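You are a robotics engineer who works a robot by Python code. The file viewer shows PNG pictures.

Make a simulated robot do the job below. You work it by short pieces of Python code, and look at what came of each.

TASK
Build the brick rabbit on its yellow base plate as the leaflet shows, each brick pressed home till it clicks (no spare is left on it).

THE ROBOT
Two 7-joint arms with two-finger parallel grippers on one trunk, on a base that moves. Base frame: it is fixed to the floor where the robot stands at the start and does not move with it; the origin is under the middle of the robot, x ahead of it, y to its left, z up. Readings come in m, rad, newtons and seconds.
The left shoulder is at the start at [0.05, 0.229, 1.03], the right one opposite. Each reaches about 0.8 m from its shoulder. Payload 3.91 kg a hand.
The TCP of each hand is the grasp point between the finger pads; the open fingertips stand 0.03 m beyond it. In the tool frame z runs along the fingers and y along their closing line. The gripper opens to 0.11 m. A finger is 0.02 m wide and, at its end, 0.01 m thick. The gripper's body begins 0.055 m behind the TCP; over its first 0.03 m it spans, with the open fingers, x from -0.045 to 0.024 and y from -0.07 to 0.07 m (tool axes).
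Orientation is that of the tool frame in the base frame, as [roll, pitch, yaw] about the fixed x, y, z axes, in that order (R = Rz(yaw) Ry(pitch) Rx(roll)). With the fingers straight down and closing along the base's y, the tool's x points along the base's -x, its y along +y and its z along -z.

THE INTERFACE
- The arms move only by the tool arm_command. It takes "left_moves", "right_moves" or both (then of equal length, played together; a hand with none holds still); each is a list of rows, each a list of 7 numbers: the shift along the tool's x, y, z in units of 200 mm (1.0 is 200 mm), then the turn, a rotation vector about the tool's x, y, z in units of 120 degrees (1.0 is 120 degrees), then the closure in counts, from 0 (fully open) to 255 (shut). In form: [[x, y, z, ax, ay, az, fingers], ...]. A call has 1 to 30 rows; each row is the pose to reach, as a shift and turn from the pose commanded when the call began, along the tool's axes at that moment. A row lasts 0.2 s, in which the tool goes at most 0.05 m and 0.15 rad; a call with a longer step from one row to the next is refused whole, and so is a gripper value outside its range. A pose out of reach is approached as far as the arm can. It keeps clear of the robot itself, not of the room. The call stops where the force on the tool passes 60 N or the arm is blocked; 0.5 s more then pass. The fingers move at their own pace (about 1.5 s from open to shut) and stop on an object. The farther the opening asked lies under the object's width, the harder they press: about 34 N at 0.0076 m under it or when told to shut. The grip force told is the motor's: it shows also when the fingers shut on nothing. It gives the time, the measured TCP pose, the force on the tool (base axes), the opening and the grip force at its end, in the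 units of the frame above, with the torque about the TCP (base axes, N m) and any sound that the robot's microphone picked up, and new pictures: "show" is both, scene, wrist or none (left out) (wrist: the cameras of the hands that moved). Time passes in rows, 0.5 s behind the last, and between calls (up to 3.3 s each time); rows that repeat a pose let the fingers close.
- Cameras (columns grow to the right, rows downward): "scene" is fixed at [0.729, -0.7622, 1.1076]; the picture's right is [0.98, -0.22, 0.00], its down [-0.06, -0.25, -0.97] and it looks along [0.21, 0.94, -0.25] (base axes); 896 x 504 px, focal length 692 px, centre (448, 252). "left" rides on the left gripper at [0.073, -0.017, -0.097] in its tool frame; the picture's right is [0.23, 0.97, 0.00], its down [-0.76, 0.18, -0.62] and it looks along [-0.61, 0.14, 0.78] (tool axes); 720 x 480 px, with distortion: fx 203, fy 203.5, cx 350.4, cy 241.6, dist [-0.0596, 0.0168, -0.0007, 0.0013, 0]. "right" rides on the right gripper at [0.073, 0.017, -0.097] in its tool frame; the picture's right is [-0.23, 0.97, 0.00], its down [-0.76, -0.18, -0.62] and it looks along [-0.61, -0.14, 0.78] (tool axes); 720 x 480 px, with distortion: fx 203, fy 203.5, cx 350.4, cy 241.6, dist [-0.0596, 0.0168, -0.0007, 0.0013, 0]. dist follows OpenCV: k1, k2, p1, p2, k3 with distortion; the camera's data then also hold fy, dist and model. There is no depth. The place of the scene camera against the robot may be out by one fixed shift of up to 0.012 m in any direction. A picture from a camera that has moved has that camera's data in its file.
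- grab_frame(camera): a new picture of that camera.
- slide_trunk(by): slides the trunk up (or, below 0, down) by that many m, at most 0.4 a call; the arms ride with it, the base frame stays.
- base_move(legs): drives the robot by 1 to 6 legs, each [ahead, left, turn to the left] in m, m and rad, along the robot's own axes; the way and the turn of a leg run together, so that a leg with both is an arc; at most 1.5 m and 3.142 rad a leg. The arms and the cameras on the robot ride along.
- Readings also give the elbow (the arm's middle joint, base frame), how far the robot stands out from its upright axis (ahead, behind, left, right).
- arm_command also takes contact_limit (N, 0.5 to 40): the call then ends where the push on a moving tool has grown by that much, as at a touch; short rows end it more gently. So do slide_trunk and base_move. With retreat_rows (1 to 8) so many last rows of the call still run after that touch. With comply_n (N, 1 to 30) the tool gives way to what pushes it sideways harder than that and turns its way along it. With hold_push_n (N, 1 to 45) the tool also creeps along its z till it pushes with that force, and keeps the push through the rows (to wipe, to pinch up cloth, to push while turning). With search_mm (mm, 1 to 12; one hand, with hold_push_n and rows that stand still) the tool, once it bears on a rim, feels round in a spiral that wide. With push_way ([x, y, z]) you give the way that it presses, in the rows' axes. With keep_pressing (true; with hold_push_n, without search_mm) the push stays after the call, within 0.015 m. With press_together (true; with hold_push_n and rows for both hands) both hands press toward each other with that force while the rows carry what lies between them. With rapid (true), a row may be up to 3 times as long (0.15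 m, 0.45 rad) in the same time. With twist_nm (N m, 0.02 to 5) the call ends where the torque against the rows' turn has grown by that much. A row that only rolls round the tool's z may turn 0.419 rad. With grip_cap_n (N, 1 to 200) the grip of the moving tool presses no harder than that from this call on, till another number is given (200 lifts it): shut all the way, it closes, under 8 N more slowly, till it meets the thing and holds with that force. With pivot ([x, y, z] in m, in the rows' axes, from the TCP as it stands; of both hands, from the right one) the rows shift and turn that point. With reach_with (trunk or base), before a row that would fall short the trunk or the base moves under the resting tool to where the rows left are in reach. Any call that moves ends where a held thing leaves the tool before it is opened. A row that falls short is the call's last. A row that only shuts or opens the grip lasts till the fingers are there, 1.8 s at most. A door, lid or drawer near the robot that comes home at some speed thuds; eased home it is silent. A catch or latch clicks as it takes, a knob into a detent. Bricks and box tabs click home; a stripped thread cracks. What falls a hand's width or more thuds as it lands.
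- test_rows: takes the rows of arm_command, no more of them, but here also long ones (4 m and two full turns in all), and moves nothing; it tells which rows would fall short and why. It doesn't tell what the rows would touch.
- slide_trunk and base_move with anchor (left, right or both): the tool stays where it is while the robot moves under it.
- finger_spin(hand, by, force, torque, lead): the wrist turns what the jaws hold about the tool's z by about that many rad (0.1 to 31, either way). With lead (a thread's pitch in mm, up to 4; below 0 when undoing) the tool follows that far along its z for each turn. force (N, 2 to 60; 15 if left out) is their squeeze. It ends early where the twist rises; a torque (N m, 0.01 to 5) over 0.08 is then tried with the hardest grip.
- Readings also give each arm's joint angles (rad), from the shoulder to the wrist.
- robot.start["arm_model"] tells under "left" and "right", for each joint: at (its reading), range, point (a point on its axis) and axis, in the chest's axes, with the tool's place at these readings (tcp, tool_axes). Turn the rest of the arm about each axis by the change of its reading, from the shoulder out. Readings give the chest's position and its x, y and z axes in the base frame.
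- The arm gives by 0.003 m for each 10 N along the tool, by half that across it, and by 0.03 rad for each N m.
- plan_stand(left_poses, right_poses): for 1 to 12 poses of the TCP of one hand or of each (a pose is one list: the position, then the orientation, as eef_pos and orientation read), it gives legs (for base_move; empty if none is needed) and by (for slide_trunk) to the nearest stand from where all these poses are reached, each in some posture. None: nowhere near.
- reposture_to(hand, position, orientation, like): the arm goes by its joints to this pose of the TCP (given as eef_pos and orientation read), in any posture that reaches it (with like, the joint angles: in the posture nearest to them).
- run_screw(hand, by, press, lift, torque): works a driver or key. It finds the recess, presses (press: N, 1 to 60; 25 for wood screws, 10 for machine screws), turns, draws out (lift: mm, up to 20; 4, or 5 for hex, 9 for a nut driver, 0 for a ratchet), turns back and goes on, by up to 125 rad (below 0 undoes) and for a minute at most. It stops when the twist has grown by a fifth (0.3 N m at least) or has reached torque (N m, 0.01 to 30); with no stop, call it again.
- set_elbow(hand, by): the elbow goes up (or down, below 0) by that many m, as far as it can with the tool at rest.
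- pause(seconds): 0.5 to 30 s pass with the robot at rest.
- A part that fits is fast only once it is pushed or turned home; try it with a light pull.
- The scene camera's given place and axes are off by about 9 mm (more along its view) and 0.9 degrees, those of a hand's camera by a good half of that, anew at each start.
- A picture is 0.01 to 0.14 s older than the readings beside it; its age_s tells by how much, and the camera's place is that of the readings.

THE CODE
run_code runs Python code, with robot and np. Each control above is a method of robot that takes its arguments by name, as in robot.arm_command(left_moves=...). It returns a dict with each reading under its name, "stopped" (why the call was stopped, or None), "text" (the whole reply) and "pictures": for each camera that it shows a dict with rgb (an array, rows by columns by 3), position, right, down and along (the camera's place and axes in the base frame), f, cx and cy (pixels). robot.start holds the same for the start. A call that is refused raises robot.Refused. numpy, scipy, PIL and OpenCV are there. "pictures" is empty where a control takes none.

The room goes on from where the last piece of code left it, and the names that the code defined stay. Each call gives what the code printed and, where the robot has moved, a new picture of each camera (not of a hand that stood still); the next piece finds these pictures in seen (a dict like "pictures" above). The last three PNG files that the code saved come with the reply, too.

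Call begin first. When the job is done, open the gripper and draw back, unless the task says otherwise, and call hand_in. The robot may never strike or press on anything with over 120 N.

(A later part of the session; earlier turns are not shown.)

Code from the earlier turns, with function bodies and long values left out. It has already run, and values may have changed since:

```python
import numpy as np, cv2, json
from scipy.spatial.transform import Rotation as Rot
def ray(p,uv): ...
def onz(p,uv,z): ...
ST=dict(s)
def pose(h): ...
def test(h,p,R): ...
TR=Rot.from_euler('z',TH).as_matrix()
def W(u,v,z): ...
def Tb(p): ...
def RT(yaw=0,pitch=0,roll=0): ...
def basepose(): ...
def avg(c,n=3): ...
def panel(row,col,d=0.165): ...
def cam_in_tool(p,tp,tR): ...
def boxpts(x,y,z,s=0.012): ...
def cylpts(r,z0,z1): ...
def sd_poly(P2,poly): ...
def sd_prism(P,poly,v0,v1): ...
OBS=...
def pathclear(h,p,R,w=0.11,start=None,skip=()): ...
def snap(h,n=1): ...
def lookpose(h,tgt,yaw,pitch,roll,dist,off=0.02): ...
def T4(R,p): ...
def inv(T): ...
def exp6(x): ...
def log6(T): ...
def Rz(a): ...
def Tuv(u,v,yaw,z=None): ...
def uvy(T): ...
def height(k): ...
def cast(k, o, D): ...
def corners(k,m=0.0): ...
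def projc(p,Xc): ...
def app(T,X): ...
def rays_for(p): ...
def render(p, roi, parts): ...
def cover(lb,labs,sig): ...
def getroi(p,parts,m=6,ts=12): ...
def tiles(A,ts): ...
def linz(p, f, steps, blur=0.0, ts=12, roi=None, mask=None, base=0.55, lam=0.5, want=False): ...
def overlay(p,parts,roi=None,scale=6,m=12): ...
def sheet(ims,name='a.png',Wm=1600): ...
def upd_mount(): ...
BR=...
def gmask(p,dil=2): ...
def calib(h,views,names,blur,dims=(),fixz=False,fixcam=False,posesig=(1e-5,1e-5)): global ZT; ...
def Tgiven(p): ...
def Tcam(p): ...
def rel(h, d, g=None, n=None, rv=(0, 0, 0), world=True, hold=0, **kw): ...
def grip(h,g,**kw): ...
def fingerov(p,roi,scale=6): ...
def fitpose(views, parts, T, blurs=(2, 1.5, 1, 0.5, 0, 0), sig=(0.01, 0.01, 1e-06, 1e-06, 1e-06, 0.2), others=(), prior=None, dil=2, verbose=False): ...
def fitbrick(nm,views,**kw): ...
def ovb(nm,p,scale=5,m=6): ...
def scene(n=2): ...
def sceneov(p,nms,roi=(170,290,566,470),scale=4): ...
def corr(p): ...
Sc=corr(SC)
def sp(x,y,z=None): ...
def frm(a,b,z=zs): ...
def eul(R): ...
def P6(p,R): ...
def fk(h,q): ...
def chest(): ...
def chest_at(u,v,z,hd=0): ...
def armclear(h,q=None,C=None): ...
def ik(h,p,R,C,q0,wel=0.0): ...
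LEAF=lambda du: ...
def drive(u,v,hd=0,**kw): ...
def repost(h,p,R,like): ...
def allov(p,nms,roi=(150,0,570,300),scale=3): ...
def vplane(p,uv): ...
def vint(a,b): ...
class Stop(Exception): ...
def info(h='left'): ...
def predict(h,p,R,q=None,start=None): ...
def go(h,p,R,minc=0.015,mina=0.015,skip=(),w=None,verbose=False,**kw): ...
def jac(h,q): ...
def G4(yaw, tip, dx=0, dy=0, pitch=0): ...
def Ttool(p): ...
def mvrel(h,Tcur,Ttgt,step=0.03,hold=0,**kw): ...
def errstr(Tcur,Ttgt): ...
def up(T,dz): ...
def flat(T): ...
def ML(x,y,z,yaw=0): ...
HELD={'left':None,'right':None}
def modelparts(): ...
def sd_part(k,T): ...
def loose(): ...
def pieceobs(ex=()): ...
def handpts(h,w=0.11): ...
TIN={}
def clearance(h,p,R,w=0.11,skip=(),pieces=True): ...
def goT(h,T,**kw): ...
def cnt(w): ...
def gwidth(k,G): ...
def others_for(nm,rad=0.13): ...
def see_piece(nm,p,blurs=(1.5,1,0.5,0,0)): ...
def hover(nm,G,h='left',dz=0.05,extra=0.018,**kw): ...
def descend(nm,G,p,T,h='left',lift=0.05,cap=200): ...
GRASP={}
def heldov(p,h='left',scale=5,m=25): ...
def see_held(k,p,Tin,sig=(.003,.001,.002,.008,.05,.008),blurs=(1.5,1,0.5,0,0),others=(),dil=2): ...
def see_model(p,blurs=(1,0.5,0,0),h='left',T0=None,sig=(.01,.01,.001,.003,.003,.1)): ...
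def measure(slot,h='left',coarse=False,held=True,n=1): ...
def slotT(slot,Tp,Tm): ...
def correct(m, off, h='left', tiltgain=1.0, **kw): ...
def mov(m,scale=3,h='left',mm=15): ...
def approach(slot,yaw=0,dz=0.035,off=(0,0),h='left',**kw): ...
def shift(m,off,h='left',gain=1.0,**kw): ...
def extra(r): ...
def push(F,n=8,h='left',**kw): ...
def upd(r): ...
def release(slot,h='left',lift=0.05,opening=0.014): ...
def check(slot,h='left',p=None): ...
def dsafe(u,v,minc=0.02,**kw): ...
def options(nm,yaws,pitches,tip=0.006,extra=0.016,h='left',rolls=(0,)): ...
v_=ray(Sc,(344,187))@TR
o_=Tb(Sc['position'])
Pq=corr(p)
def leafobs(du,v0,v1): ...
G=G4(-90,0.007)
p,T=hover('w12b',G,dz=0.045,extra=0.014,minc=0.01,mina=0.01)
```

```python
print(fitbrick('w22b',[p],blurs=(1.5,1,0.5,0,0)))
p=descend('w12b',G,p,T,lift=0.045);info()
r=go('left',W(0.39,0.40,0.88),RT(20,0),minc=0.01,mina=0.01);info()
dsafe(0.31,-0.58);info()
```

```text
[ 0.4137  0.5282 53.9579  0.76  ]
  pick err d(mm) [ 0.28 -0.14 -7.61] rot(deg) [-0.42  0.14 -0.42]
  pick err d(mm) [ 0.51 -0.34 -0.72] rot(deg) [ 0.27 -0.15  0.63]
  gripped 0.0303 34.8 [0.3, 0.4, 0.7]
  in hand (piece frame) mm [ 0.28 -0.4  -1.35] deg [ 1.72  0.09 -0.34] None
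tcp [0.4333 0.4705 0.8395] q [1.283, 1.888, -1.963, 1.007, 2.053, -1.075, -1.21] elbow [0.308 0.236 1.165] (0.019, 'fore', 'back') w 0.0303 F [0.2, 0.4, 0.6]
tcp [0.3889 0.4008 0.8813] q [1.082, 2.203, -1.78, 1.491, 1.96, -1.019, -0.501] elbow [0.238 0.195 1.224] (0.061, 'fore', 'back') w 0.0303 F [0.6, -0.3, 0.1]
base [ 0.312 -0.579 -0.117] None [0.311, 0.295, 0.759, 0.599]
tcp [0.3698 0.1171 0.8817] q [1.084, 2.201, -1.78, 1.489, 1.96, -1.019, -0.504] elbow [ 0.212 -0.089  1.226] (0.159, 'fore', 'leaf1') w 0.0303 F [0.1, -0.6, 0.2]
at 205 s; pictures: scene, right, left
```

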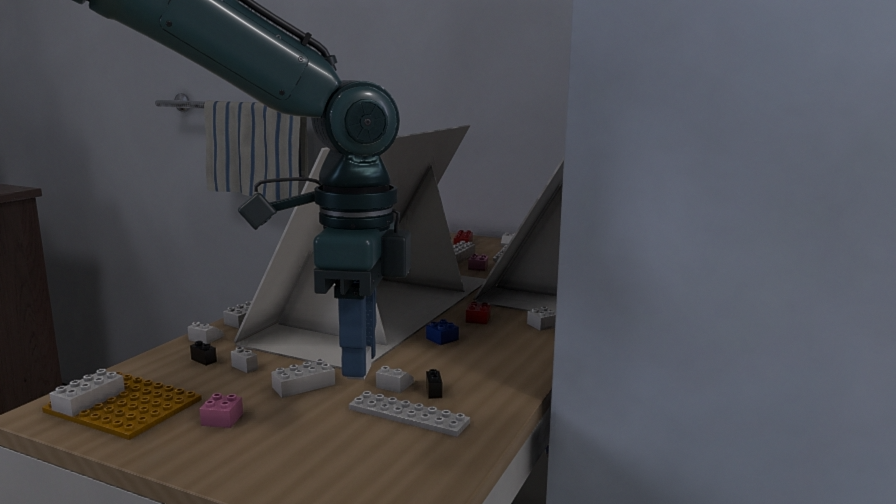

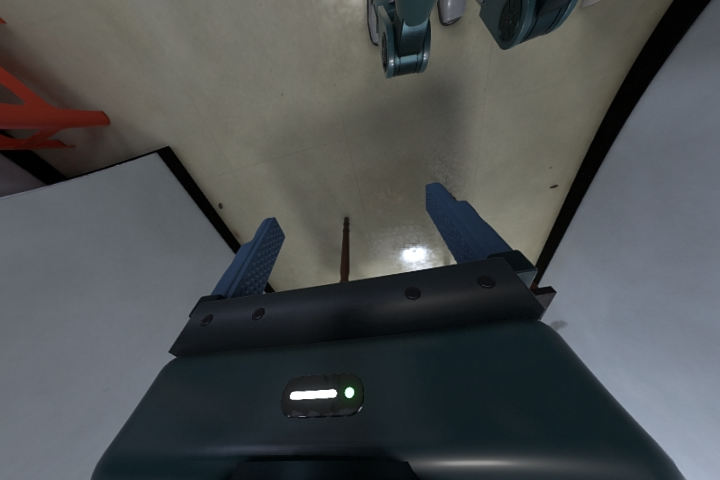

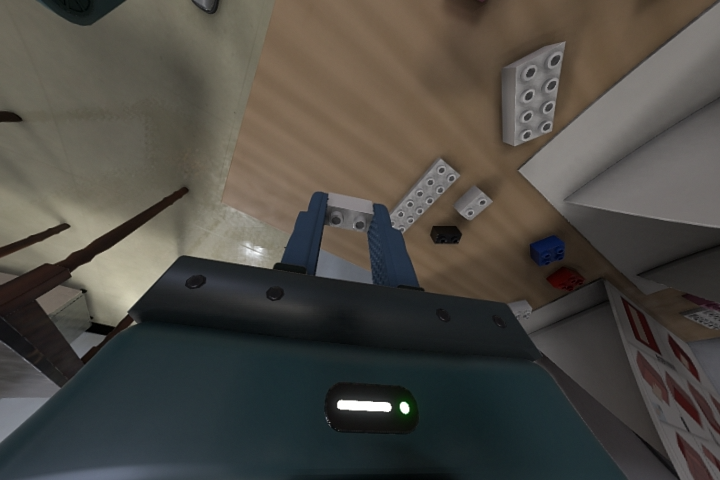

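```python
def setdown(u,v,yaw,h='left',lift=0.06,**kw):
    # yaw: final yaw of the piece
    nm=HELD[h];G=GRASP[h];Tg=Tuv(u,v,yaw)@G
    goT(h,up(Tg,0.035),**kw);goT(h,up(Tg,0.005),minc=0.002,skip=(('f','table'),('held','table')),contact_limit=5)
    r=rel(h,(0,0,-0.009),n=9,contact_limit=3);print('  down',Tb(pose(h)[0]),'nominal z %.4f'%Tg[2,3],(r['stopped'] or '')[:40])
    r=grip(h,cnt(gwidth(BR[nm][0],G)+0.014));HELD[h]=None;BR[nm][2]=Tuv(u,v,yaw)
    r=rel(h,(0,0,lift));p=snap(h);T=see_piece(nm,p,(2,1.5,1,0.5,0,0));BR[nm][2]=Tuv(*uvy(T)[:3]);print('  lies at',uvy(T));return p
p=setdown(0.285,0.135,90);info()
r=go('left',W(0.37,0.12,0.89),RT(70,5));info()
dsafe(0.335,-0.295);info()
options('r22',(0,),(0,10,20))
options('w22b',(0,),(20,25,30))
```

```text
down [0.2864 0.1348 0.7961] nominal z 0.7970 stopped in row 9 (left hand): the force 
  lies at [ 0.2848  0.1344 89.3121  0.7594]
tcp [0.2863 0.1351 0.8556] q [1.255, 2.272, -1.981, 1.34, 1.969, -1.009, -1.091] elbow [ 0.183 -0.102  1.199] (0.096, 'fore', 'leaf1') w 0.0464 F [1.0, 0.2, -0.3]
tcp [0.3704 0.1201 0.8901] q [0.918, 2.238, -1.747, 1.566, 2.026, -0.834, 0.375] elbow [ 0.222 -0.097  1.255] (0.167, 'fore', 'leaf1') w 0.0464 F [0.1, -0.3, 0.1]
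base [ 0.335 -0.293 -0.232] None [0.312, 0.295, 0.743, 0.599]
tcp [0.3928 0.4069 0.8888] q [0.92, 2.239, -1.747, 1.566, 2.028, -0.836, 0.37] elbow [0.249 0.192 1.254] (0.062, 'fore', 'back') w 0.0464 F [0.3, 0.8, 0.1]
r22 yaw 0 (104) pitch 0 (0.0162, 'f', 'leaf1') (0.0162, 'f', 'leaf1') (0.039, 'fore', 'leaf1') [ 1.62  1.83 -2.72  0.61  2.58 -1.03  0.29] every row is in reach
r22 yaw 0 (104) pitch 10 (0.0167, 'f', 'leaf1') (0.0167, 'f', 'leaf1') (0.038, 'fore', 'leaf1') [ 1.25  1.93 -2.33  0.97  2.33 -0.71  0.54] every row is in reach
r22 yaw 0 (104) pitch 20 (0.0173, 'f', 'leaf1') (0.0173, 'f', 'leaf1') (0.046, 'fore', 'leaf1') [ 1.    1.95 -2.21  1.19  2.1  -0.42  0.87] every row is in reach
w22b yaw 0 (54) pitch 20 (0.0097, 'body', 'leaf2') (0.0097, 'body', 'leaf2') (0.048, 'fore', 'leaf1') [ 1.54  1.95 -2.34  0.96  2.24 -0.62 -0.32] every row is in reach
w22b yaw 0 (54) pitch 25 (0.0146, 'body', 'leaf2') (0.0146, 'body', 'leaf2') (0.033, 'fore', 'leaf1') [ 1.57  2.02 -2.32  1.04  2.17 -0.51 -0.3 ] every row is in reach
w22b yaw 0 (54) pitch 30 (0.0199, 'f', 'leaf2') (0.0199, 'f', 'leaf2') (0.017, 'fore', 'leaf1') [ 1.6   2.08 -2.32  1.11  2.11 -0.41 -0.29] every row is in reach
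at 217 s; pictures: scene, right, left
```

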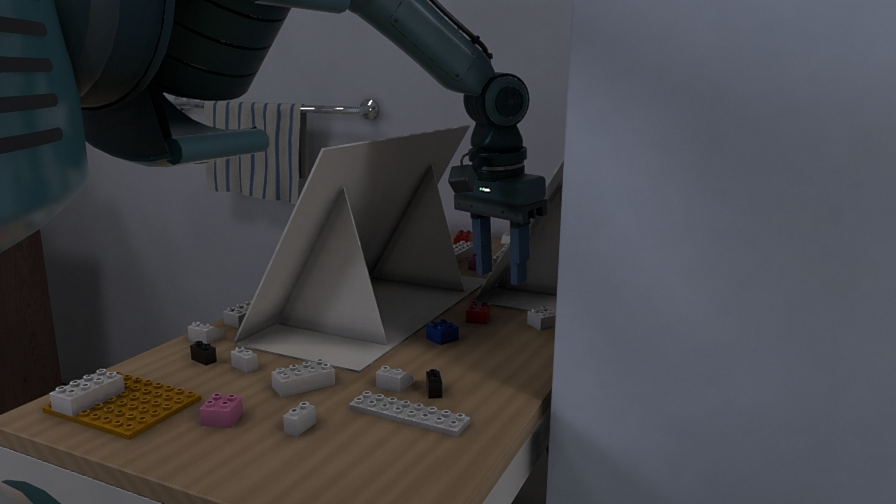

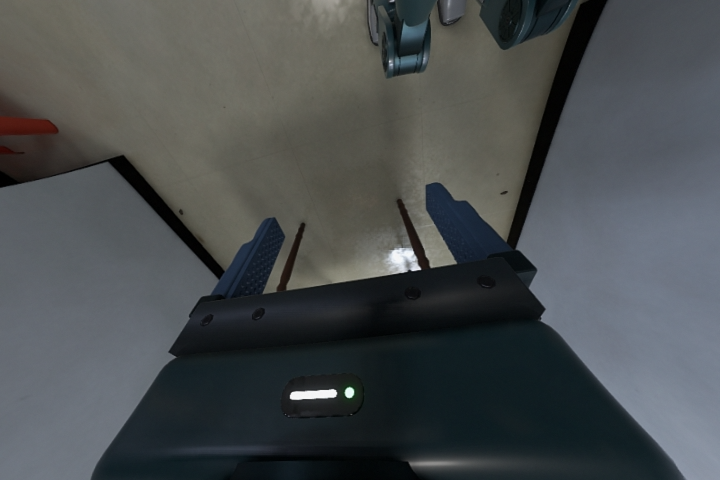

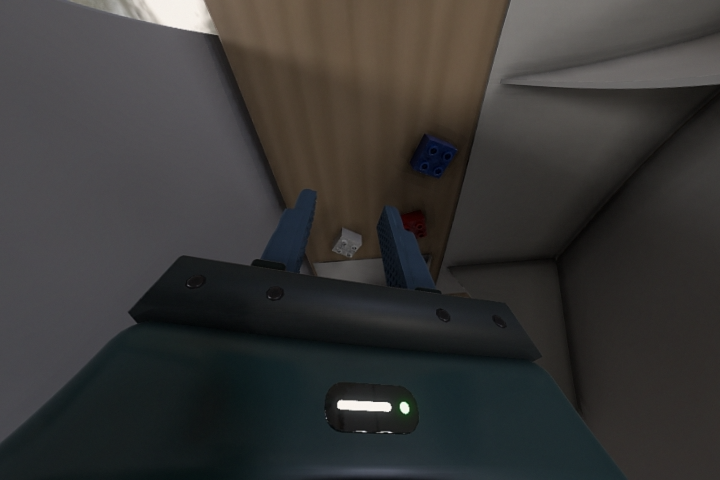

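```python
G=G4(0,0.007,pitch=12)
p,T=hover('r22',G,dz=0.045,extra=0.014,minc=0.012);info()
p=descend('r22',G,p,T,lift=0.05);info()
r=go('left',W(0.375,0.40,0.88),RT(90,12),minc=0.01);info()
dsafe(0.31,-0.60);info()
p=setdown(0.285,0.055,90);info()
```

```text
grasp clearance (0.018, 'f', 'leaf1')
r22 was [  0.3233   0.5039 103.7372   0.76  ] now [  0.3232   0.5046 103.1207   0.7607]
tcp [0.3248 0.497  0.8424] q [1.061, 2.037, -2.068, 1.103, 2.201, -0.735, 0.637] elbow [0.275 0.222 1.2  ] (0.045, 'fore', 'leaf1') w 0.0464 F [0.4, -0.5, -0.1]
  pick err d(mm) [-0.84  1.22 -9.81] rot(deg) [-0.02 -0.22 -0.17]
  pick err d(mm) [-0.3  -0.26  1.08] rot(deg) [-0.06 -0.16  0.11]
  gripped 0.0305 34.4 [0.7, -0.2, -0.2]
  in hand (piece frame) mm [ 0.61  0.06 -1.32] deg [-0.02  0.43 -0.37] None
tcp [0.3231 0.5007 0.8472] q [1.066, 2.04, -2.058, 1.093, 2.192, -0.745, 0.628] elbow [0.272 0.221 1.201] (0.045, 'fore', 'leaf1') w 0.0305 F [-0.1, 0.3, 0.3]
tcp [0.3758 0.4005 0.8787] q [0.742, 2.262, -1.778, 1.686, 1.969, -0.581, 0.826] elbow [0.262 0.186 1.282] (0.075, 'fore', 'back') w 0.0305 F [-0.6, -0.7, 0.3]
base [ 0.309 -0.603 -0.404] None [0.311, 0.295, 0.727, 0.599]
tcp [0.3531 0.0931 0.8782] q [0.745, 2.262, -1.78, 1.682, 1.97, -0.583, 0.822] elbow [ 0.239 -0.121  1.281] (0.197, 'fore', 'leaf1') w 0.0305 F [0.3, -0.2, -0.7]
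  down [0.2858 0.0503 0.7962] nominal z 0.7963 stopped in row 7 (left hand): the force 
  lies at [ 0.2849  0.0562 89.5266  0.7598]
tcp [0.2853 0.0491 0.8578] q [0.766, 2.363, -1.997, 1.829, 1.904, -0.384, 0.805] elbow [ 0.215 -0.142  1.293] (0.216, 'fore', 'leaf1') w 0.0465 F [-0.6, 0.3, -0.1]
at 237 s; pictures: scene, right, left
```

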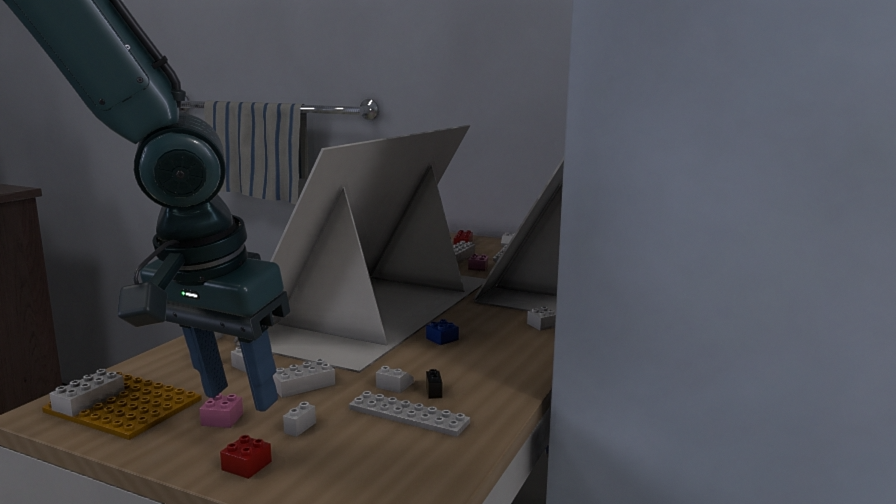

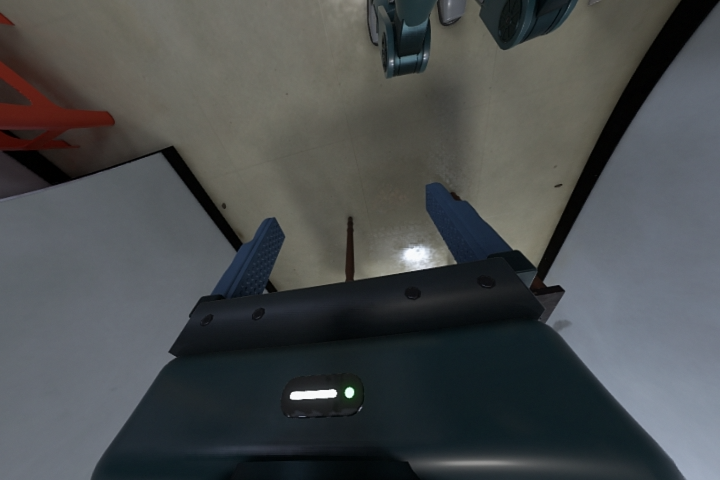

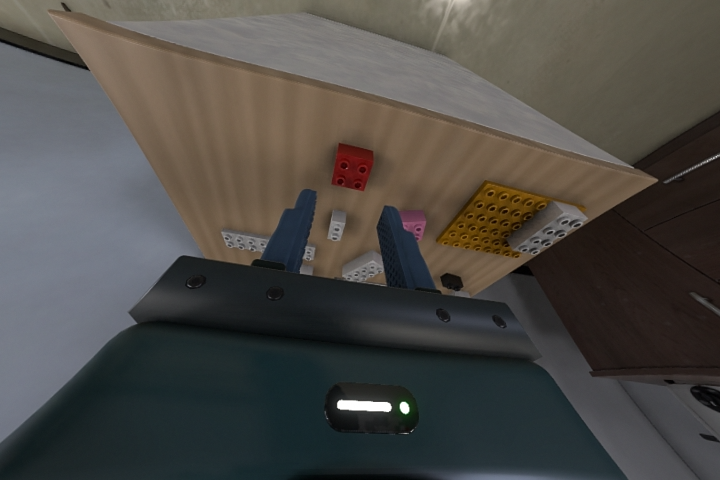

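```python
r=go('left',W(0.345,0.10,0.885),RT(70,15));info()
dsafe(0.36,-0.295);info()
G=G4(0,0.008,pitch=25)
options('w22b',(0,),(25,),tip=0.008,extra=0.014)
Tg=BR['w22b'][2]@G;T1=Tg@T4(np.eye(3),[0,0,-0.055]);print(pathclear('left',T1[:3,3],T1[:3,:3],0.046),predict('left',T1[:3,3],T1[:3,:3]))
T2=up(Tg,0.04);print(pathclear('left',T2[:3,3],T2[:3,:3],0.046),predict('left',T2[:3,3],T2[:3,:3]))
```

```text
tcp [0.3461 0.0991 0.8857] q [0.915, 2.332, -1.847, 1.682, 1.932, -0.571, 0.41] elbow [ 0.203 -0.134  1.268] (0.188, 'fore', 'leaf1') w 0.0465 F [0.4, -0.6, -0.5]
base [ 0.366 -0.298 -0.461] None [0.311, 0.295, 0.733, 0.599]
tcp [0.3969 0.4085 0.8844] q [0.913, 2.332, -1.848, 1.684, 1.93, -0.567, 0.415] elbow [0.254 0.174 1.265] (0.072, 'fore', 'back') w 0.0465 F [0.0, 0.1, 0.3]
w22b yaw 0 (54) pitch 25 (0.0146, 'body', 'leaf2') (0.0146, 'body', 'leaf2') (0.034, 'fore', 'leaf1') [ 1.64  2.09 -2.31  1.02  2.11 -0.57 -0.35] every row is in reach
(0.0349, 'f', 'w22b') ((0.039, 'fore', 'leaf1'), array([ 1.4042,  2.2133, -2.0739,  1.2303,  2.0416, -0.5909, -0.2467]))
(0.0177, 'body', 'leaf2') ((0.046, 'fore', 'leaf1'), array([ 1.4774,  2.1315, -2.127 ,  1.105 ,  2.081 , -0.6148, -0.2919]))
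at 241 s; pictures: scene, right, left
```

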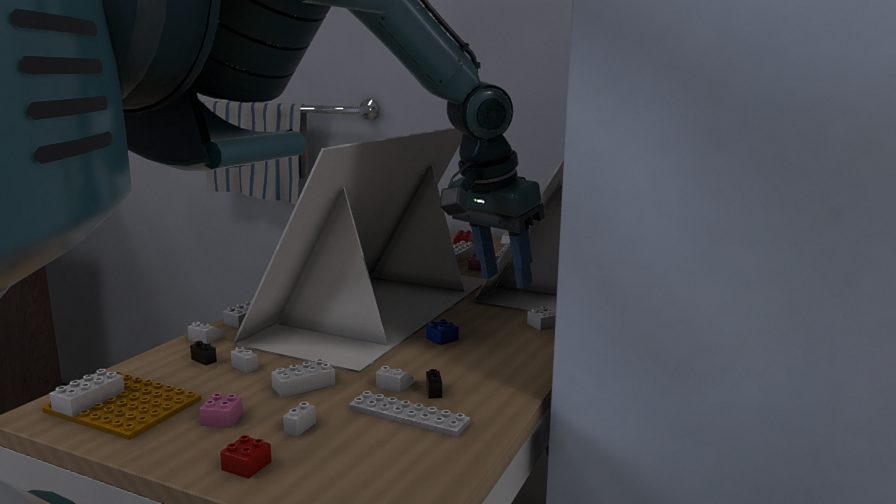

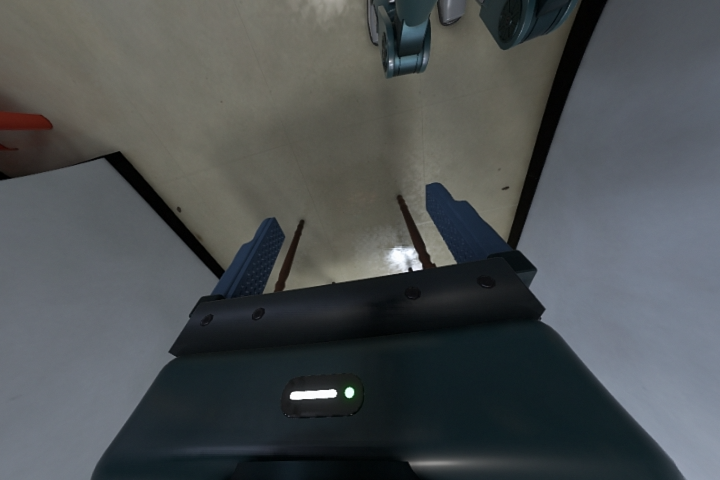

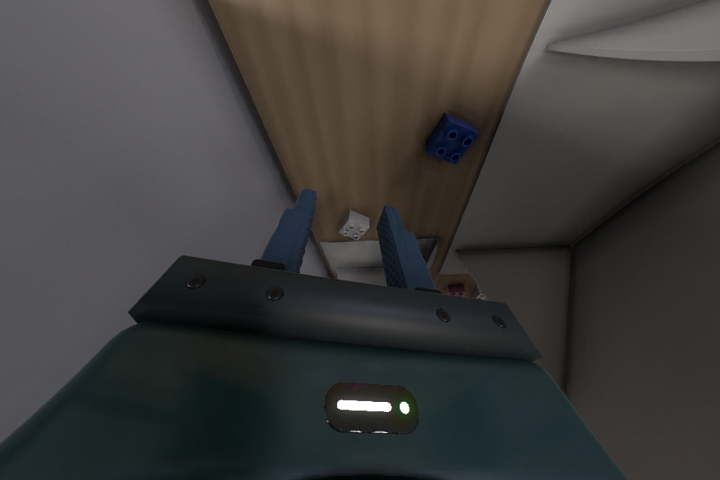

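```python
p,T=hover('w22b',G,dz=0.04,extra=0.014,minc=0.012);info()
p=descend('w22b',G,p,T,lift=0.03);info()
r=go('left',W(0.39,0.41,0.875),RT(65,25),minc=0.01);info()
dsafe(0.33,-0.58);info()
p=setdown(0.37,0.09,65);info()
```

```text
grasp clearance (0.0146, 'body', 'leaf2')
w22b was [ 0.4137  0.5282 53.9579  0.76  ] now [ 0.414   0.5279 53.962   0.7597]
tcp [0.4062 0.5181 0.8362] q [1.477, 2.135, -2.119, 1.11, 2.068, -0.621, -0.279] elbow [0.263 0.209 1.154] (0.046, 'fore', 'leaf1') w 0.0465 F [0.2, -0.2, 0.5]
  pick err d(mm) [ 0.06 -0.25 -7.56] rot(deg) [-0.2  -0.29  0.07]
  pick err d(mm) [ 0.55 -0.2   0.45] rot(deg) [ 0.07  0.38 -0.21]
  gripped 0.031 33.8 [0.4, -0.4, -0.1]
  in hand (piece frame) mm [ 0.63  0.18 -0.3 ] deg [ 0.73  1.68 -0.08] None
tcp [0.4052 0.5185 0.8229] q [1.536, 2.131, -2.168, 1.087, 2.068, -0.609, -0.302] elbow [0.267 0.207 1.142] (0.039, 'fore', 'leaf1') w 0.031 F [0.1, -0.1, -0.5]
tcp [0.3911 0.4106 0.8752] q [0.796, 2.337, -1.936, 1.77, 1.854, -0.204, 0.445] elbow [0.265 0.171 1.283] (0.072, 'fore', 'leaf1') w 0.031 F [-0.2, -0.6, 0.1]
base [ 0.327 -0.579 -0.232] None [0.312, 0.295, 0.734, 0.599]
tcp [0.3544 0.1269 0.8753] q [0.801, 2.339, -1.937, 1.768, 1.855, -0.208, 0.44] elbow [ 0.233 -0.11   1.283] (0.184, 'fore', 'leaf1') w 0.031 F [1.2, -0.5, -0.6]
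  down [0.3672 0.0791 0.7941] nominal z 0.7952 stopped in row 8 (left hand): the force 
  lies at [ 0.3711  0.0894 64.4056  0.7594]
tcp [0.3648 0.079  0.8544] q [0.164, 2.204, -1.798, 1.944, 2.049, 0.274, 0.562] elbow [ 0.349 -0.083  1.312] (0.218, 'fore', 'table') w 0.0469 F [-0.1, 0.7, 0.3]
at 260 s; pictures: scene, right, left
```

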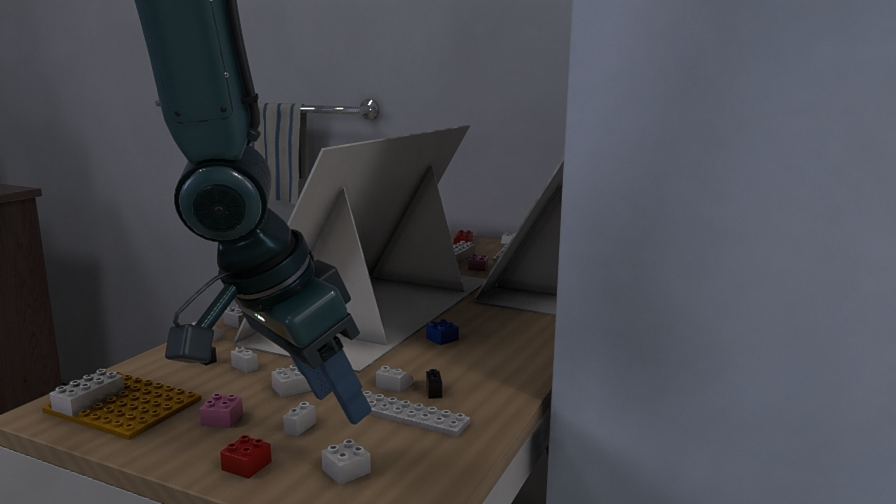

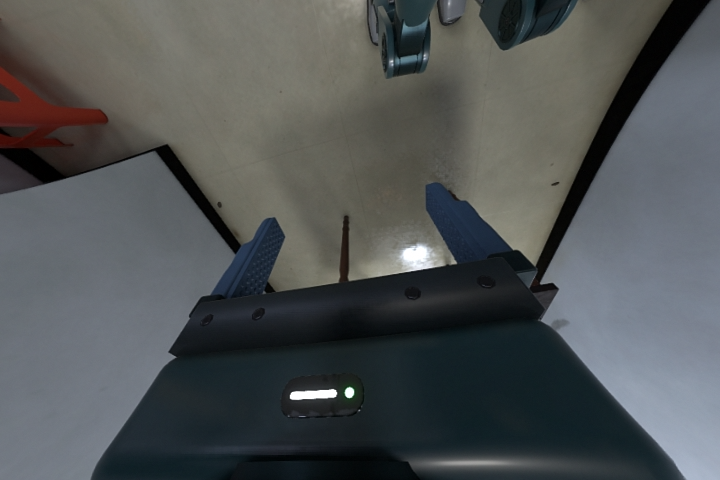

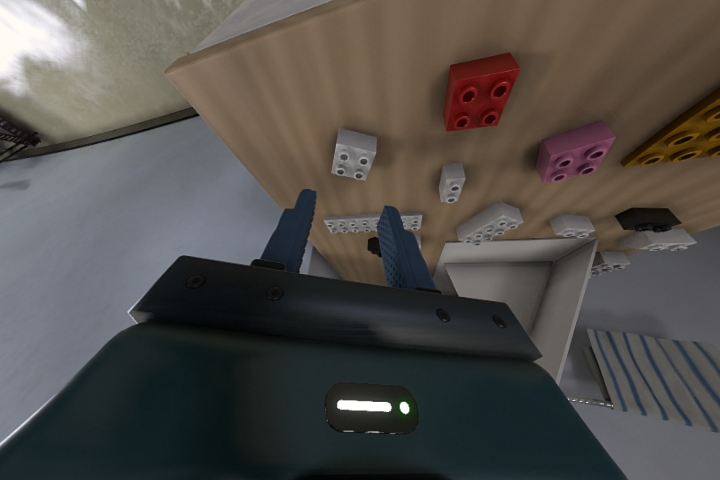

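```python
r=go('left',W(0.40,0.06,0.92),RT(50,0));info()
r=go('left',W(0.58,-0.08,0.94),RT(15,0));info()
r=go('left',W(0.70,-0.22,0.94),RT(0,0));info()
```

```text
tcp [0.4008 0.0602 0.9201] q [0.759, 2.356, -1.607, 1.803, 2.082, -0.871, 0.133] elbow [ 0.239 -0.114  1.294] (0.206, 'fore', 'back') w 0.0469 F [-1.1, -0.9, 0.1]
tcp [ 0.581  -0.081   0.9407] q [0.539, 2.1, -0.967, 2.107, 1.819, -1.056, 0.361] elbow [ 0.318 -0.071  1.276] (0.323, 'fore', 'back') w 0.0469 F [-1.1, 0.7, 1.0]
tcp [ 0.6994 -0.2212  0.9389] q [0.572, 1.244, -0.492, 2.073, 1.377, -1.792, 0.66] elbow [ 0.452 -0.058  1.067] (0.252, 'upper', 'table') w 0.0469 F [-1.0, 0.3, -0.4]
at 264 s; pictures: scene, left
```

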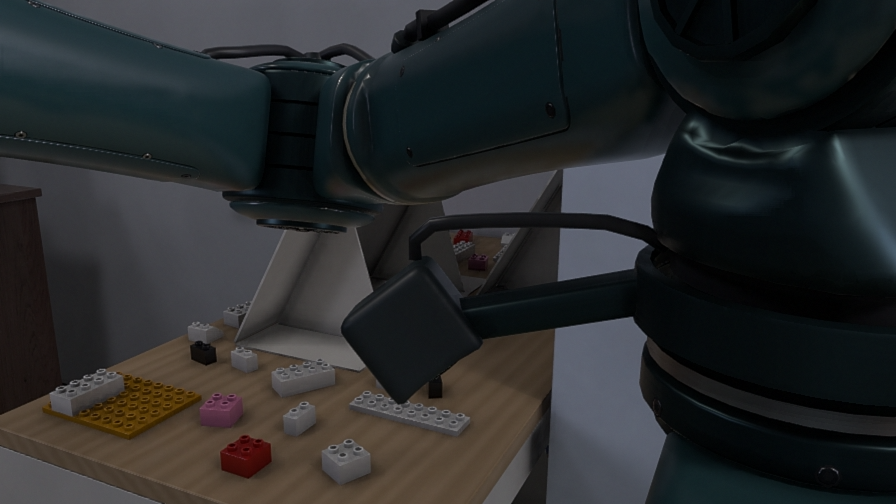

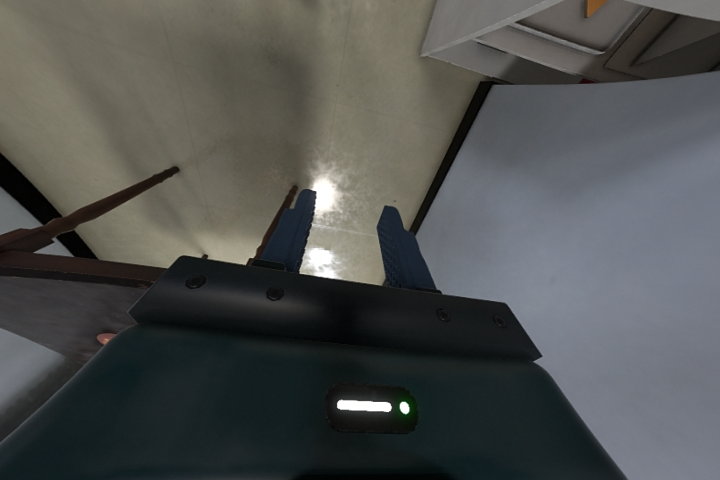

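```python
dsafe(-0.17,-0.50);dsafe(-0.17,-0.31);info()
G=G4(-90,0.007)
p,T=hover('w22b',G,dz=0.05);info()
p=descend('w22b',G,p,T,lift=0.06);info()
sheet([heldov(p)])
```

```text
base [-0.168 -0.498 -0.347] None [0.416, 0.295, 0.591, 0.599]
base [-0.17  -0.307 -0.117] None [0.417, 0.295, 0.591, 0.6]
tcp [0.2    0.0462 0.9398] q [0.569, 1.248, -0.49, 2.075, 1.379, -1.787, 0.658] elbow [-0.045  0.209  1.068] (0.167, 'fore', 'leaf1') w 0.0469 F [-0.3, 0.0, 0.3]
grasp clearance (0.0442, 'f', 'r22')
w22b was [ 0.3711  0.0894 64.4056  0.76  ] now [ 0.3704  0.0899 64.6112  0.7606]
tcp [0.371  0.0887 0.8476] q [0.915, 0.777, -0.756, 1.168, 1.026, -1.663, -0.264] elbow [0.075 0.124 1.018] (0.113, 'fore', 'leaf1') w 0.0499 F [0.6, 0.0, 0.4]
  pick err d(mm) [ 0.23  0.05 -7.72] rot(deg) [0.12 0.1  0.16]
  pick err d(mm) [-0.83 -0.39  0.09] rot(deg) [0.17 0.09 0.1 ]
  gripped 0.0305 33.9 [0.7, -0.2, -0.2]
  in hand (piece frame) mm [-0.06 -0.08 -0.08] deg [-0.1   0.02 -0.19] None
tcp [0.3704 0.0901 0.8571] q [0.92, 0.782, -0.737, 1.185, 1.025, -1.691, -0.262] elbow [0.072 0.126 1.024] (0.112, 'fore', 'leaf1') w 0.0305 F [-0.5, 0.2, -0.1]
at 279 s; pictures: scene, right, left, a.png
```

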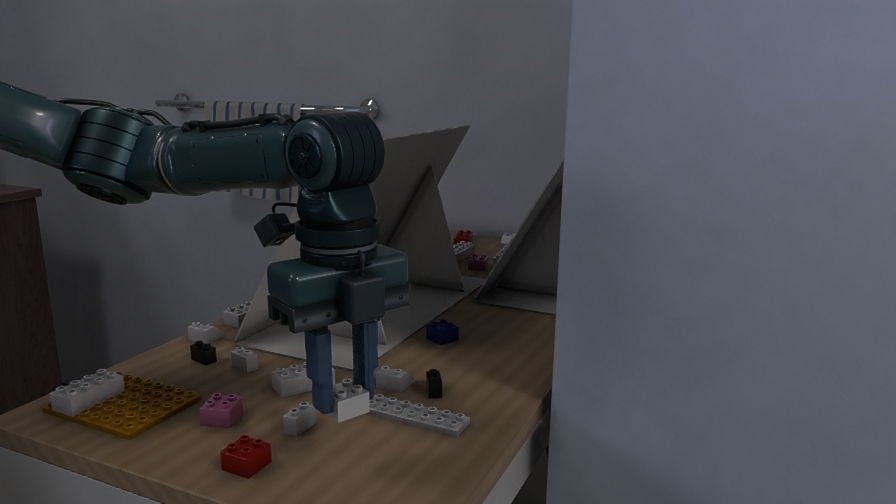

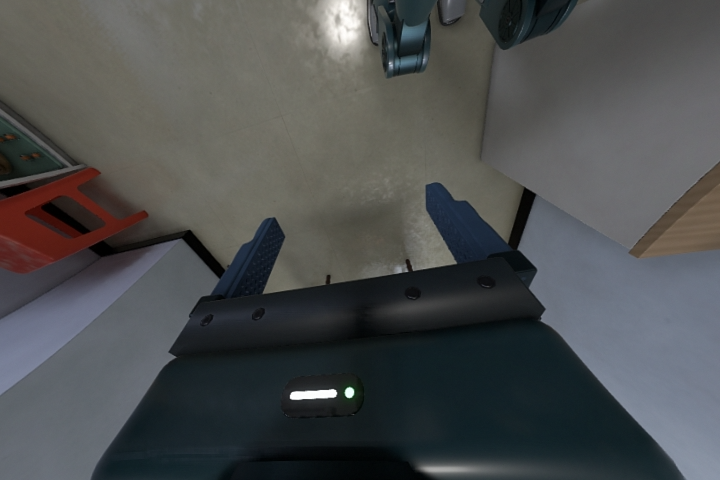

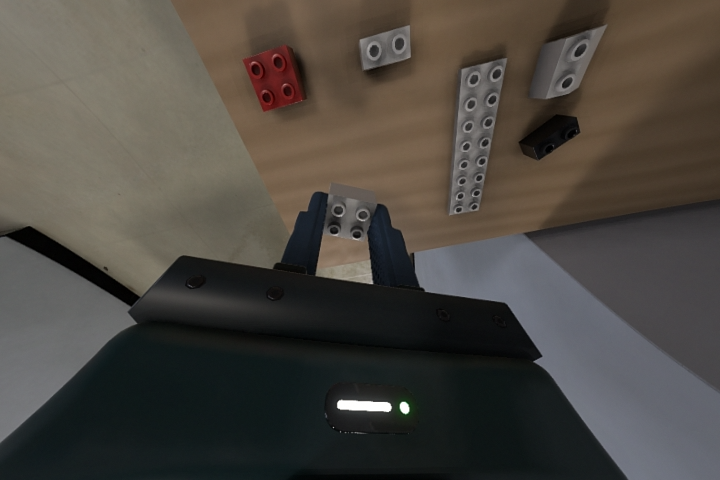

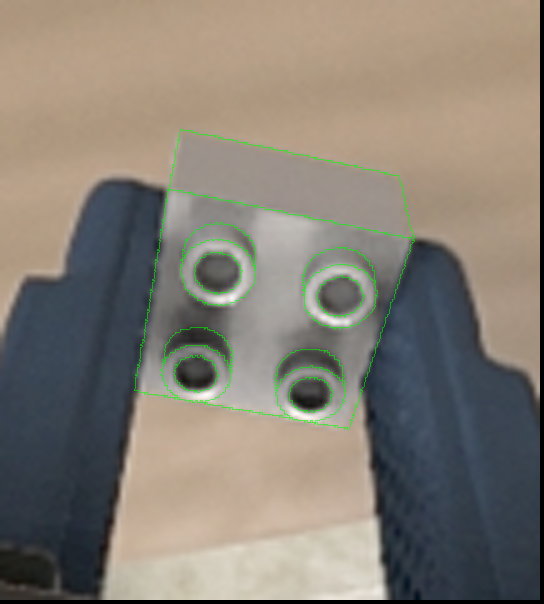

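```python
def align(slot,side=0,yaw=0,h='left',dz=0.035,tol=0.3,bias=(0,0),skipapp=False,**kw):
    if not skipapp: approach(slot,yaw,dz,(side*3,0),h,**kw)
    m=measure(slot,h,coarse=True)
    r=correct(m,(side*2.5,0,8),h,contact_limit=4)
    if r['stopped']: raise Stop('touched early')
    m=measure(slot,h)
    if np.abs(m['rv']).max()>0.8 or abs(m['rv'][2])>0.35:
        r=correct(m,(side*1.5,0,7),h,contact_limit=4);m=measure(slot,h)
    return trim(slot,m,h,tol,bias)
def trim(slot,m,h='left',tol=0.3,bias=(0,0)):
    for i in range(5):
        if np.abs(m['d'][:2]-bias).max()<tol and m['d'][2]<7.2: break
        r=shift(m,(*bias,6.0),h,contact_limit=4);m=measure(slot,h)
    return m
def touch(slot,m,h='left',bias=(0,0)):
    r=shift(m,(*(0.5*(m['d'][:2]+bias)),-0.5),h,step=0.0008,contact_limit=4);return measure(slot,h)
m=align('mid0',side=1);m=touch('mid0',m);info()
sheet([mov(m,4)])
```

```text
Traceback (most recent call last):
  File "code63", line 3, in align
    if not skipapp: approach(slot,yaw,dz,(side*3,0),h,**kw)
                    ~~~~~~~~^^^^^^^^^^^^^^^^^^^^^^^^^^^^^^^
  File "code46", line 35, in approach
    Tg=T4(np.eye(3),Tm[:3,:3]@np.array([off[0]/1000,off[1]/1000,dz]))@Ts@inv(TIN[h]);goT(h,Tg,**kw)
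                                                                                     ~~~^^^^^^^^^^^
  File "code44", line 42, in goT
    def goT(h,T,**kw): return go(h,T[:3,3],T[:3,:3],**kw)
                              ~~^^^^^^^^^^^^^^^^^^^^^^^^^
  File "code38", line 20, in go
    if c[0]<minc: raise Stop('NOT MOVED: clearance %s'%(c,))
                  ^^^^^^^^^^^^^^^^^^^^^^^^^^^^^^^^^^^^^^^^^^
Stop: NOT MOVED: clearance (0.0118, 'held', 'model1')
at 279 s; pictures: none, as the robot has not moved
```

```python
r=go('left',W(0.22,0.04,0.87),RT(0,0))
dsafe(-0.33,-0.31);dsafe(-0.33,-0.21)
m=align('mid0',side=1,dz=0.04,minc=0.01);m=touch('mid0',m);info()
sheet([mov(m,4)])
```

```text
base [-0.33  -0.313 -0.289] None [0.437, 0.295, 0.577, 0.599]
base [-0.326 -0.212 -0.404] None [0.437, 0.295, 0.577, 0.599]
  piece-slot mm [ 2.61  0.82 40.73] deg [-0.24 -0.73  0.18] | plate [ 0.0873  0.0894 -0.0701  0.7604] F [0.12, -0.14, -0.16]
  piece-slot mm [ 1.09 -0.16  8.63] deg [ 0.2   0.63 -0.08] | plate [ 0.0869  0.089  -0.0761  0.7604] F [0.02, -0.01, -0.09]
  piece-slot mm [ 0.2  -0.23  6.05] deg [0.46 0.97 0.04] | plate [ 0.0875  0.0889 -0.0751  0.7603] F [-0.01, 0.26, -0.33]
  STOP stopped in row 6 (left hand): the force on the tool changed by as much as was asked; the c [0.0, 0.1, -0.7]
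  piece-slot mm [ 0.08 -0.1   5.13] deg [0.66 1.26 0.1 ] | plate [ 0.0873  0.0882 -0.0429  0.7606] F [0.26, -0.36, -0.2]
tcp [0.0892 0.0879 0.8079] q [0.536, 0.897, -0.709, 1.824, 1.014, -1.672, 0.635] elbow [-0.161  0.253  0.98 ] (0.156, 'fore', 'leaf1') w 0.0305 F [-0.7, 0.3, -0.2]
at 290 s; pictures: scene, right, left, a.png
```

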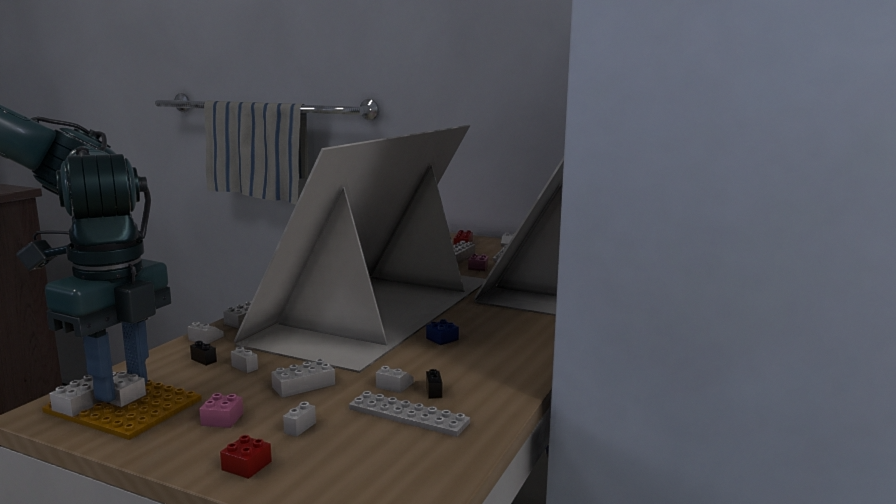

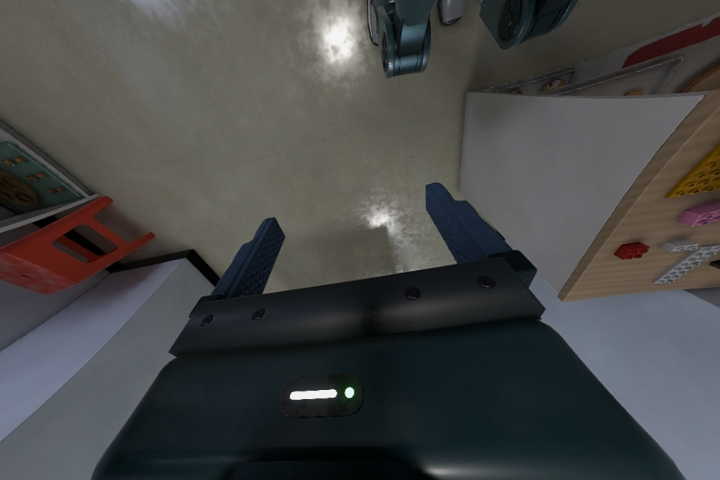

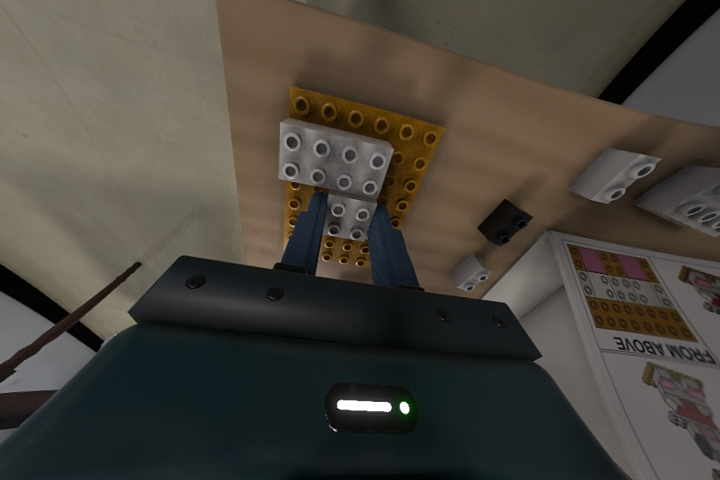

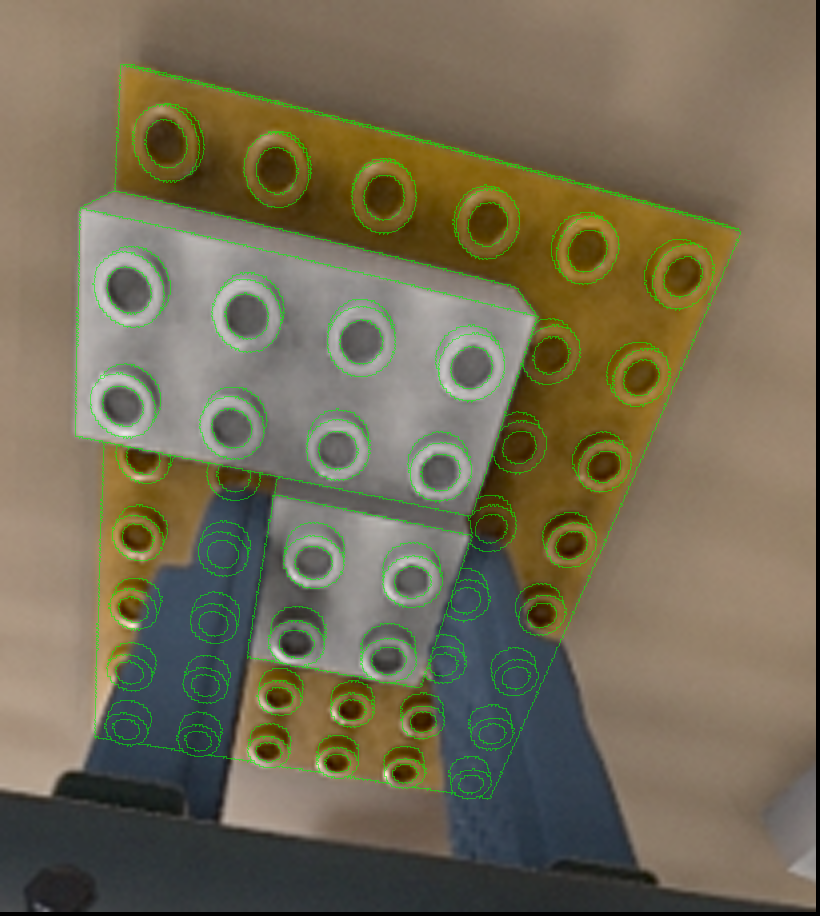

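```python
def report(slot,p,Tm,Tin,h='left'):
    Tp=Ttool(p)@Tin;Ts=Tm@slotT(slot,Tp,Tm);E=inv(Tm)@Tp;S=inv(Tm)@Ts
    return dict(p=p,Tm=Tm,Tp=Tp,Ts=Ts,d=(E[:3,3]-S[:3,3])*1000,rv=np.degrees(Rot.from_matrix(E[:3,:3]@S[:3,:3].T).as_rotvec()))
Tfree=see_held(BR['w22b'][0],p,inv(G))
print(log6(G@Tfree)*[1000,1000,1000,57,57,57],log6(G@TIN['left'])*[1000,1000,1000,57,57,57])
x=report('mid0',m['p'],m['Tm'],Tfree);print(x['d'],x['rv'])
sheet([mov(x,6,mm=0)[250:1300]])
```

```text
[-0.0558 -0.0822 -0.0802 -0.0963  0.0157 -0.189 ] [-0.0349  0.7951  1.1134  0.5101 -0.4414 -0.0353]
[ 0.9456 -0.119   3.9254] [ 0.2013  0.6504 -0.055 ]
at 290 s; pictures: a.png
```

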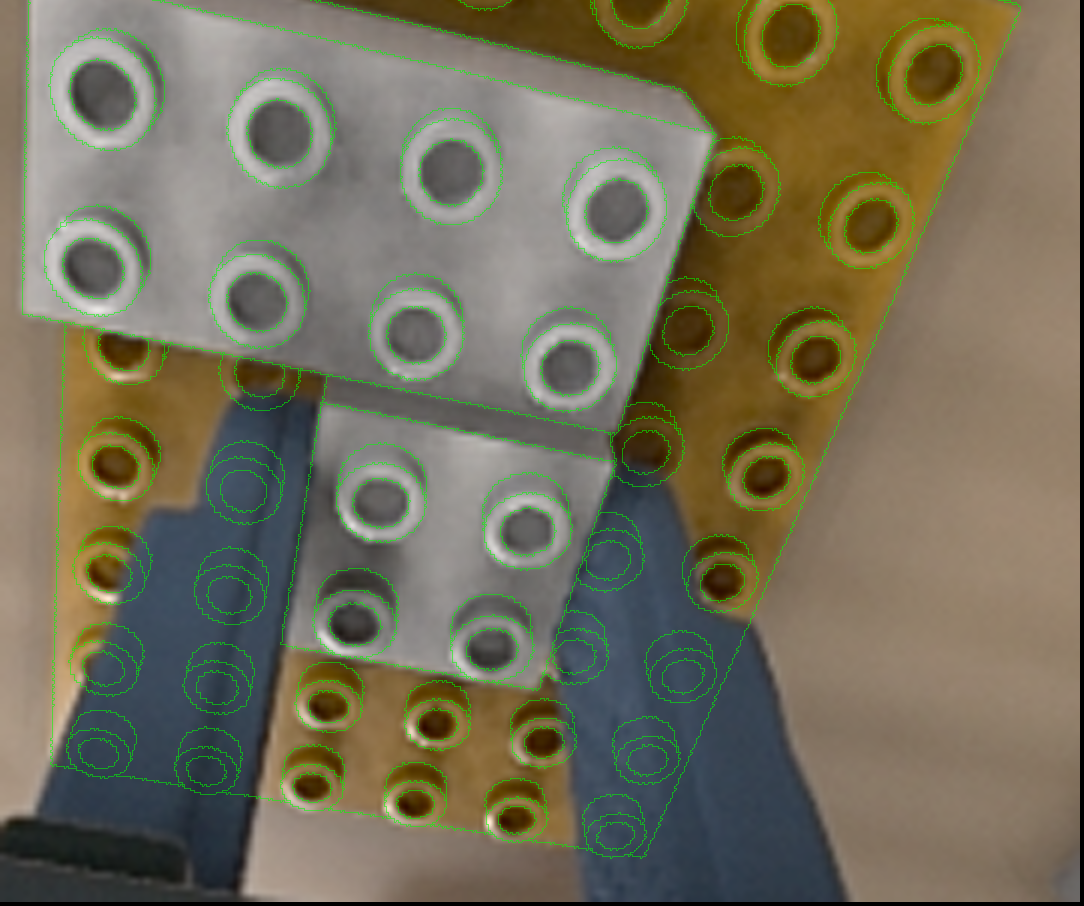

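```python
def measure(slot,h='left',coarse=False,held=False,n=1):
    p=snap(h,n);Tm=see_model(p,(2,1.5,1,0.5,0,0) if coarse else (1,0.5,0,0),h)
    BR['plate'][2]=Tuv(*uvy(Tm)[:3])
    Tn=see_held(BR[HELD[h]][0],p,TIN[h],sig=(.003,.001,.002,.008,.05,.008) if held else (.003,.001,1e-6,1e-6,1e-6,1e-6),blurs=(1,0.5,0,0) if held else (0.5,0),others=[(k,g,Tm@Tl) for k,g,Tl in modelparts()])
    slip=(Tn[:3,3]-TIN[h][:3,3])*1000
    if held: TIN[h]=Tn
    m=report(slot,p,Tm,TIN[h],h);m['slip']=slip
    print('  piece-slot mm',m['d'].round(2),'deg',m['rv'].round(2),'slip',slip.round(2),'| plate',uvy(Tm).round(4),'F',(np.array(ST[h+'_mean force'])@TR).round(1))
    return m
TIN['left']=Tfree
m=measure('mid0');m=trim('mid0',m);m=touch('mid0',m)
```

```text
piece-slot mm [ 0.95 -0.13  3.92] deg [ 0.22  0.63 -0.06] slip [-0.07 -0.02  0.  ] | plate [ 0.0873  0.0882 -0.0423  0.7606] F [ 0.2 -0.   0. ]
  piece-slot mm [0.6  0.91 5.87] deg [ 0.27  0.64 -0.02] slip [-0.06 -0.03  0.  ] | plate [ 0.0883  0.0888 -0.0811  0.7606] F [ 0.1 -0.   0.1]
  piece-slot mm [ 0.12 -0.51  5.97] deg [ 0.22  0.63 -0.04] slip [-0.07 -0.03  0.  ] | plate [ 0.0875  0.0888 -0.0399  0.7609] F [-0.   0.2 -0. ]
  piece-slot mm [ 0.09 -0.48  5.95] deg [ 0.2   0.61 -0.04] slip [-0.07 -0.03  0.  ] | plate [ 0.0875  0.0888 -0.0413  0.7609] F [ 0.  -0.1 -0.1]
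  piece-slot mm [-0.28  0.48  5.9 ] deg [ 0.22  0.63 -0.02] slip [-0.07 -0.02  0.  ] | plate [ 0.0878  0.0887 -0.0426  0.7607] F [ 0.3 -0.5 -0.1]
  piece-slot mm [ 0.2  -0.51  5.91] deg [ 0.21  0.61 -0.02] slip [-0.07 -0.03  0.  ] | plate [ 0.0875  0.0893 -0.104   0.76  ] F [-0.2  0.4 -0.3]
  STOP stopped in row 8 (left hand): the force on the tool changed by as much as was asked; the c [-0.1, 0.1, 0.1]
  piece-slot mm [0.1  0.09 3.11] deg [0.25 0.64 0.04] slip [-0.09 -0.02  0.  ] | plate [ 0.0883  0.0879 -0.161   0.7602] F [-0.2 -0.1 -0.2]
at 298 s; pictures: scene
```

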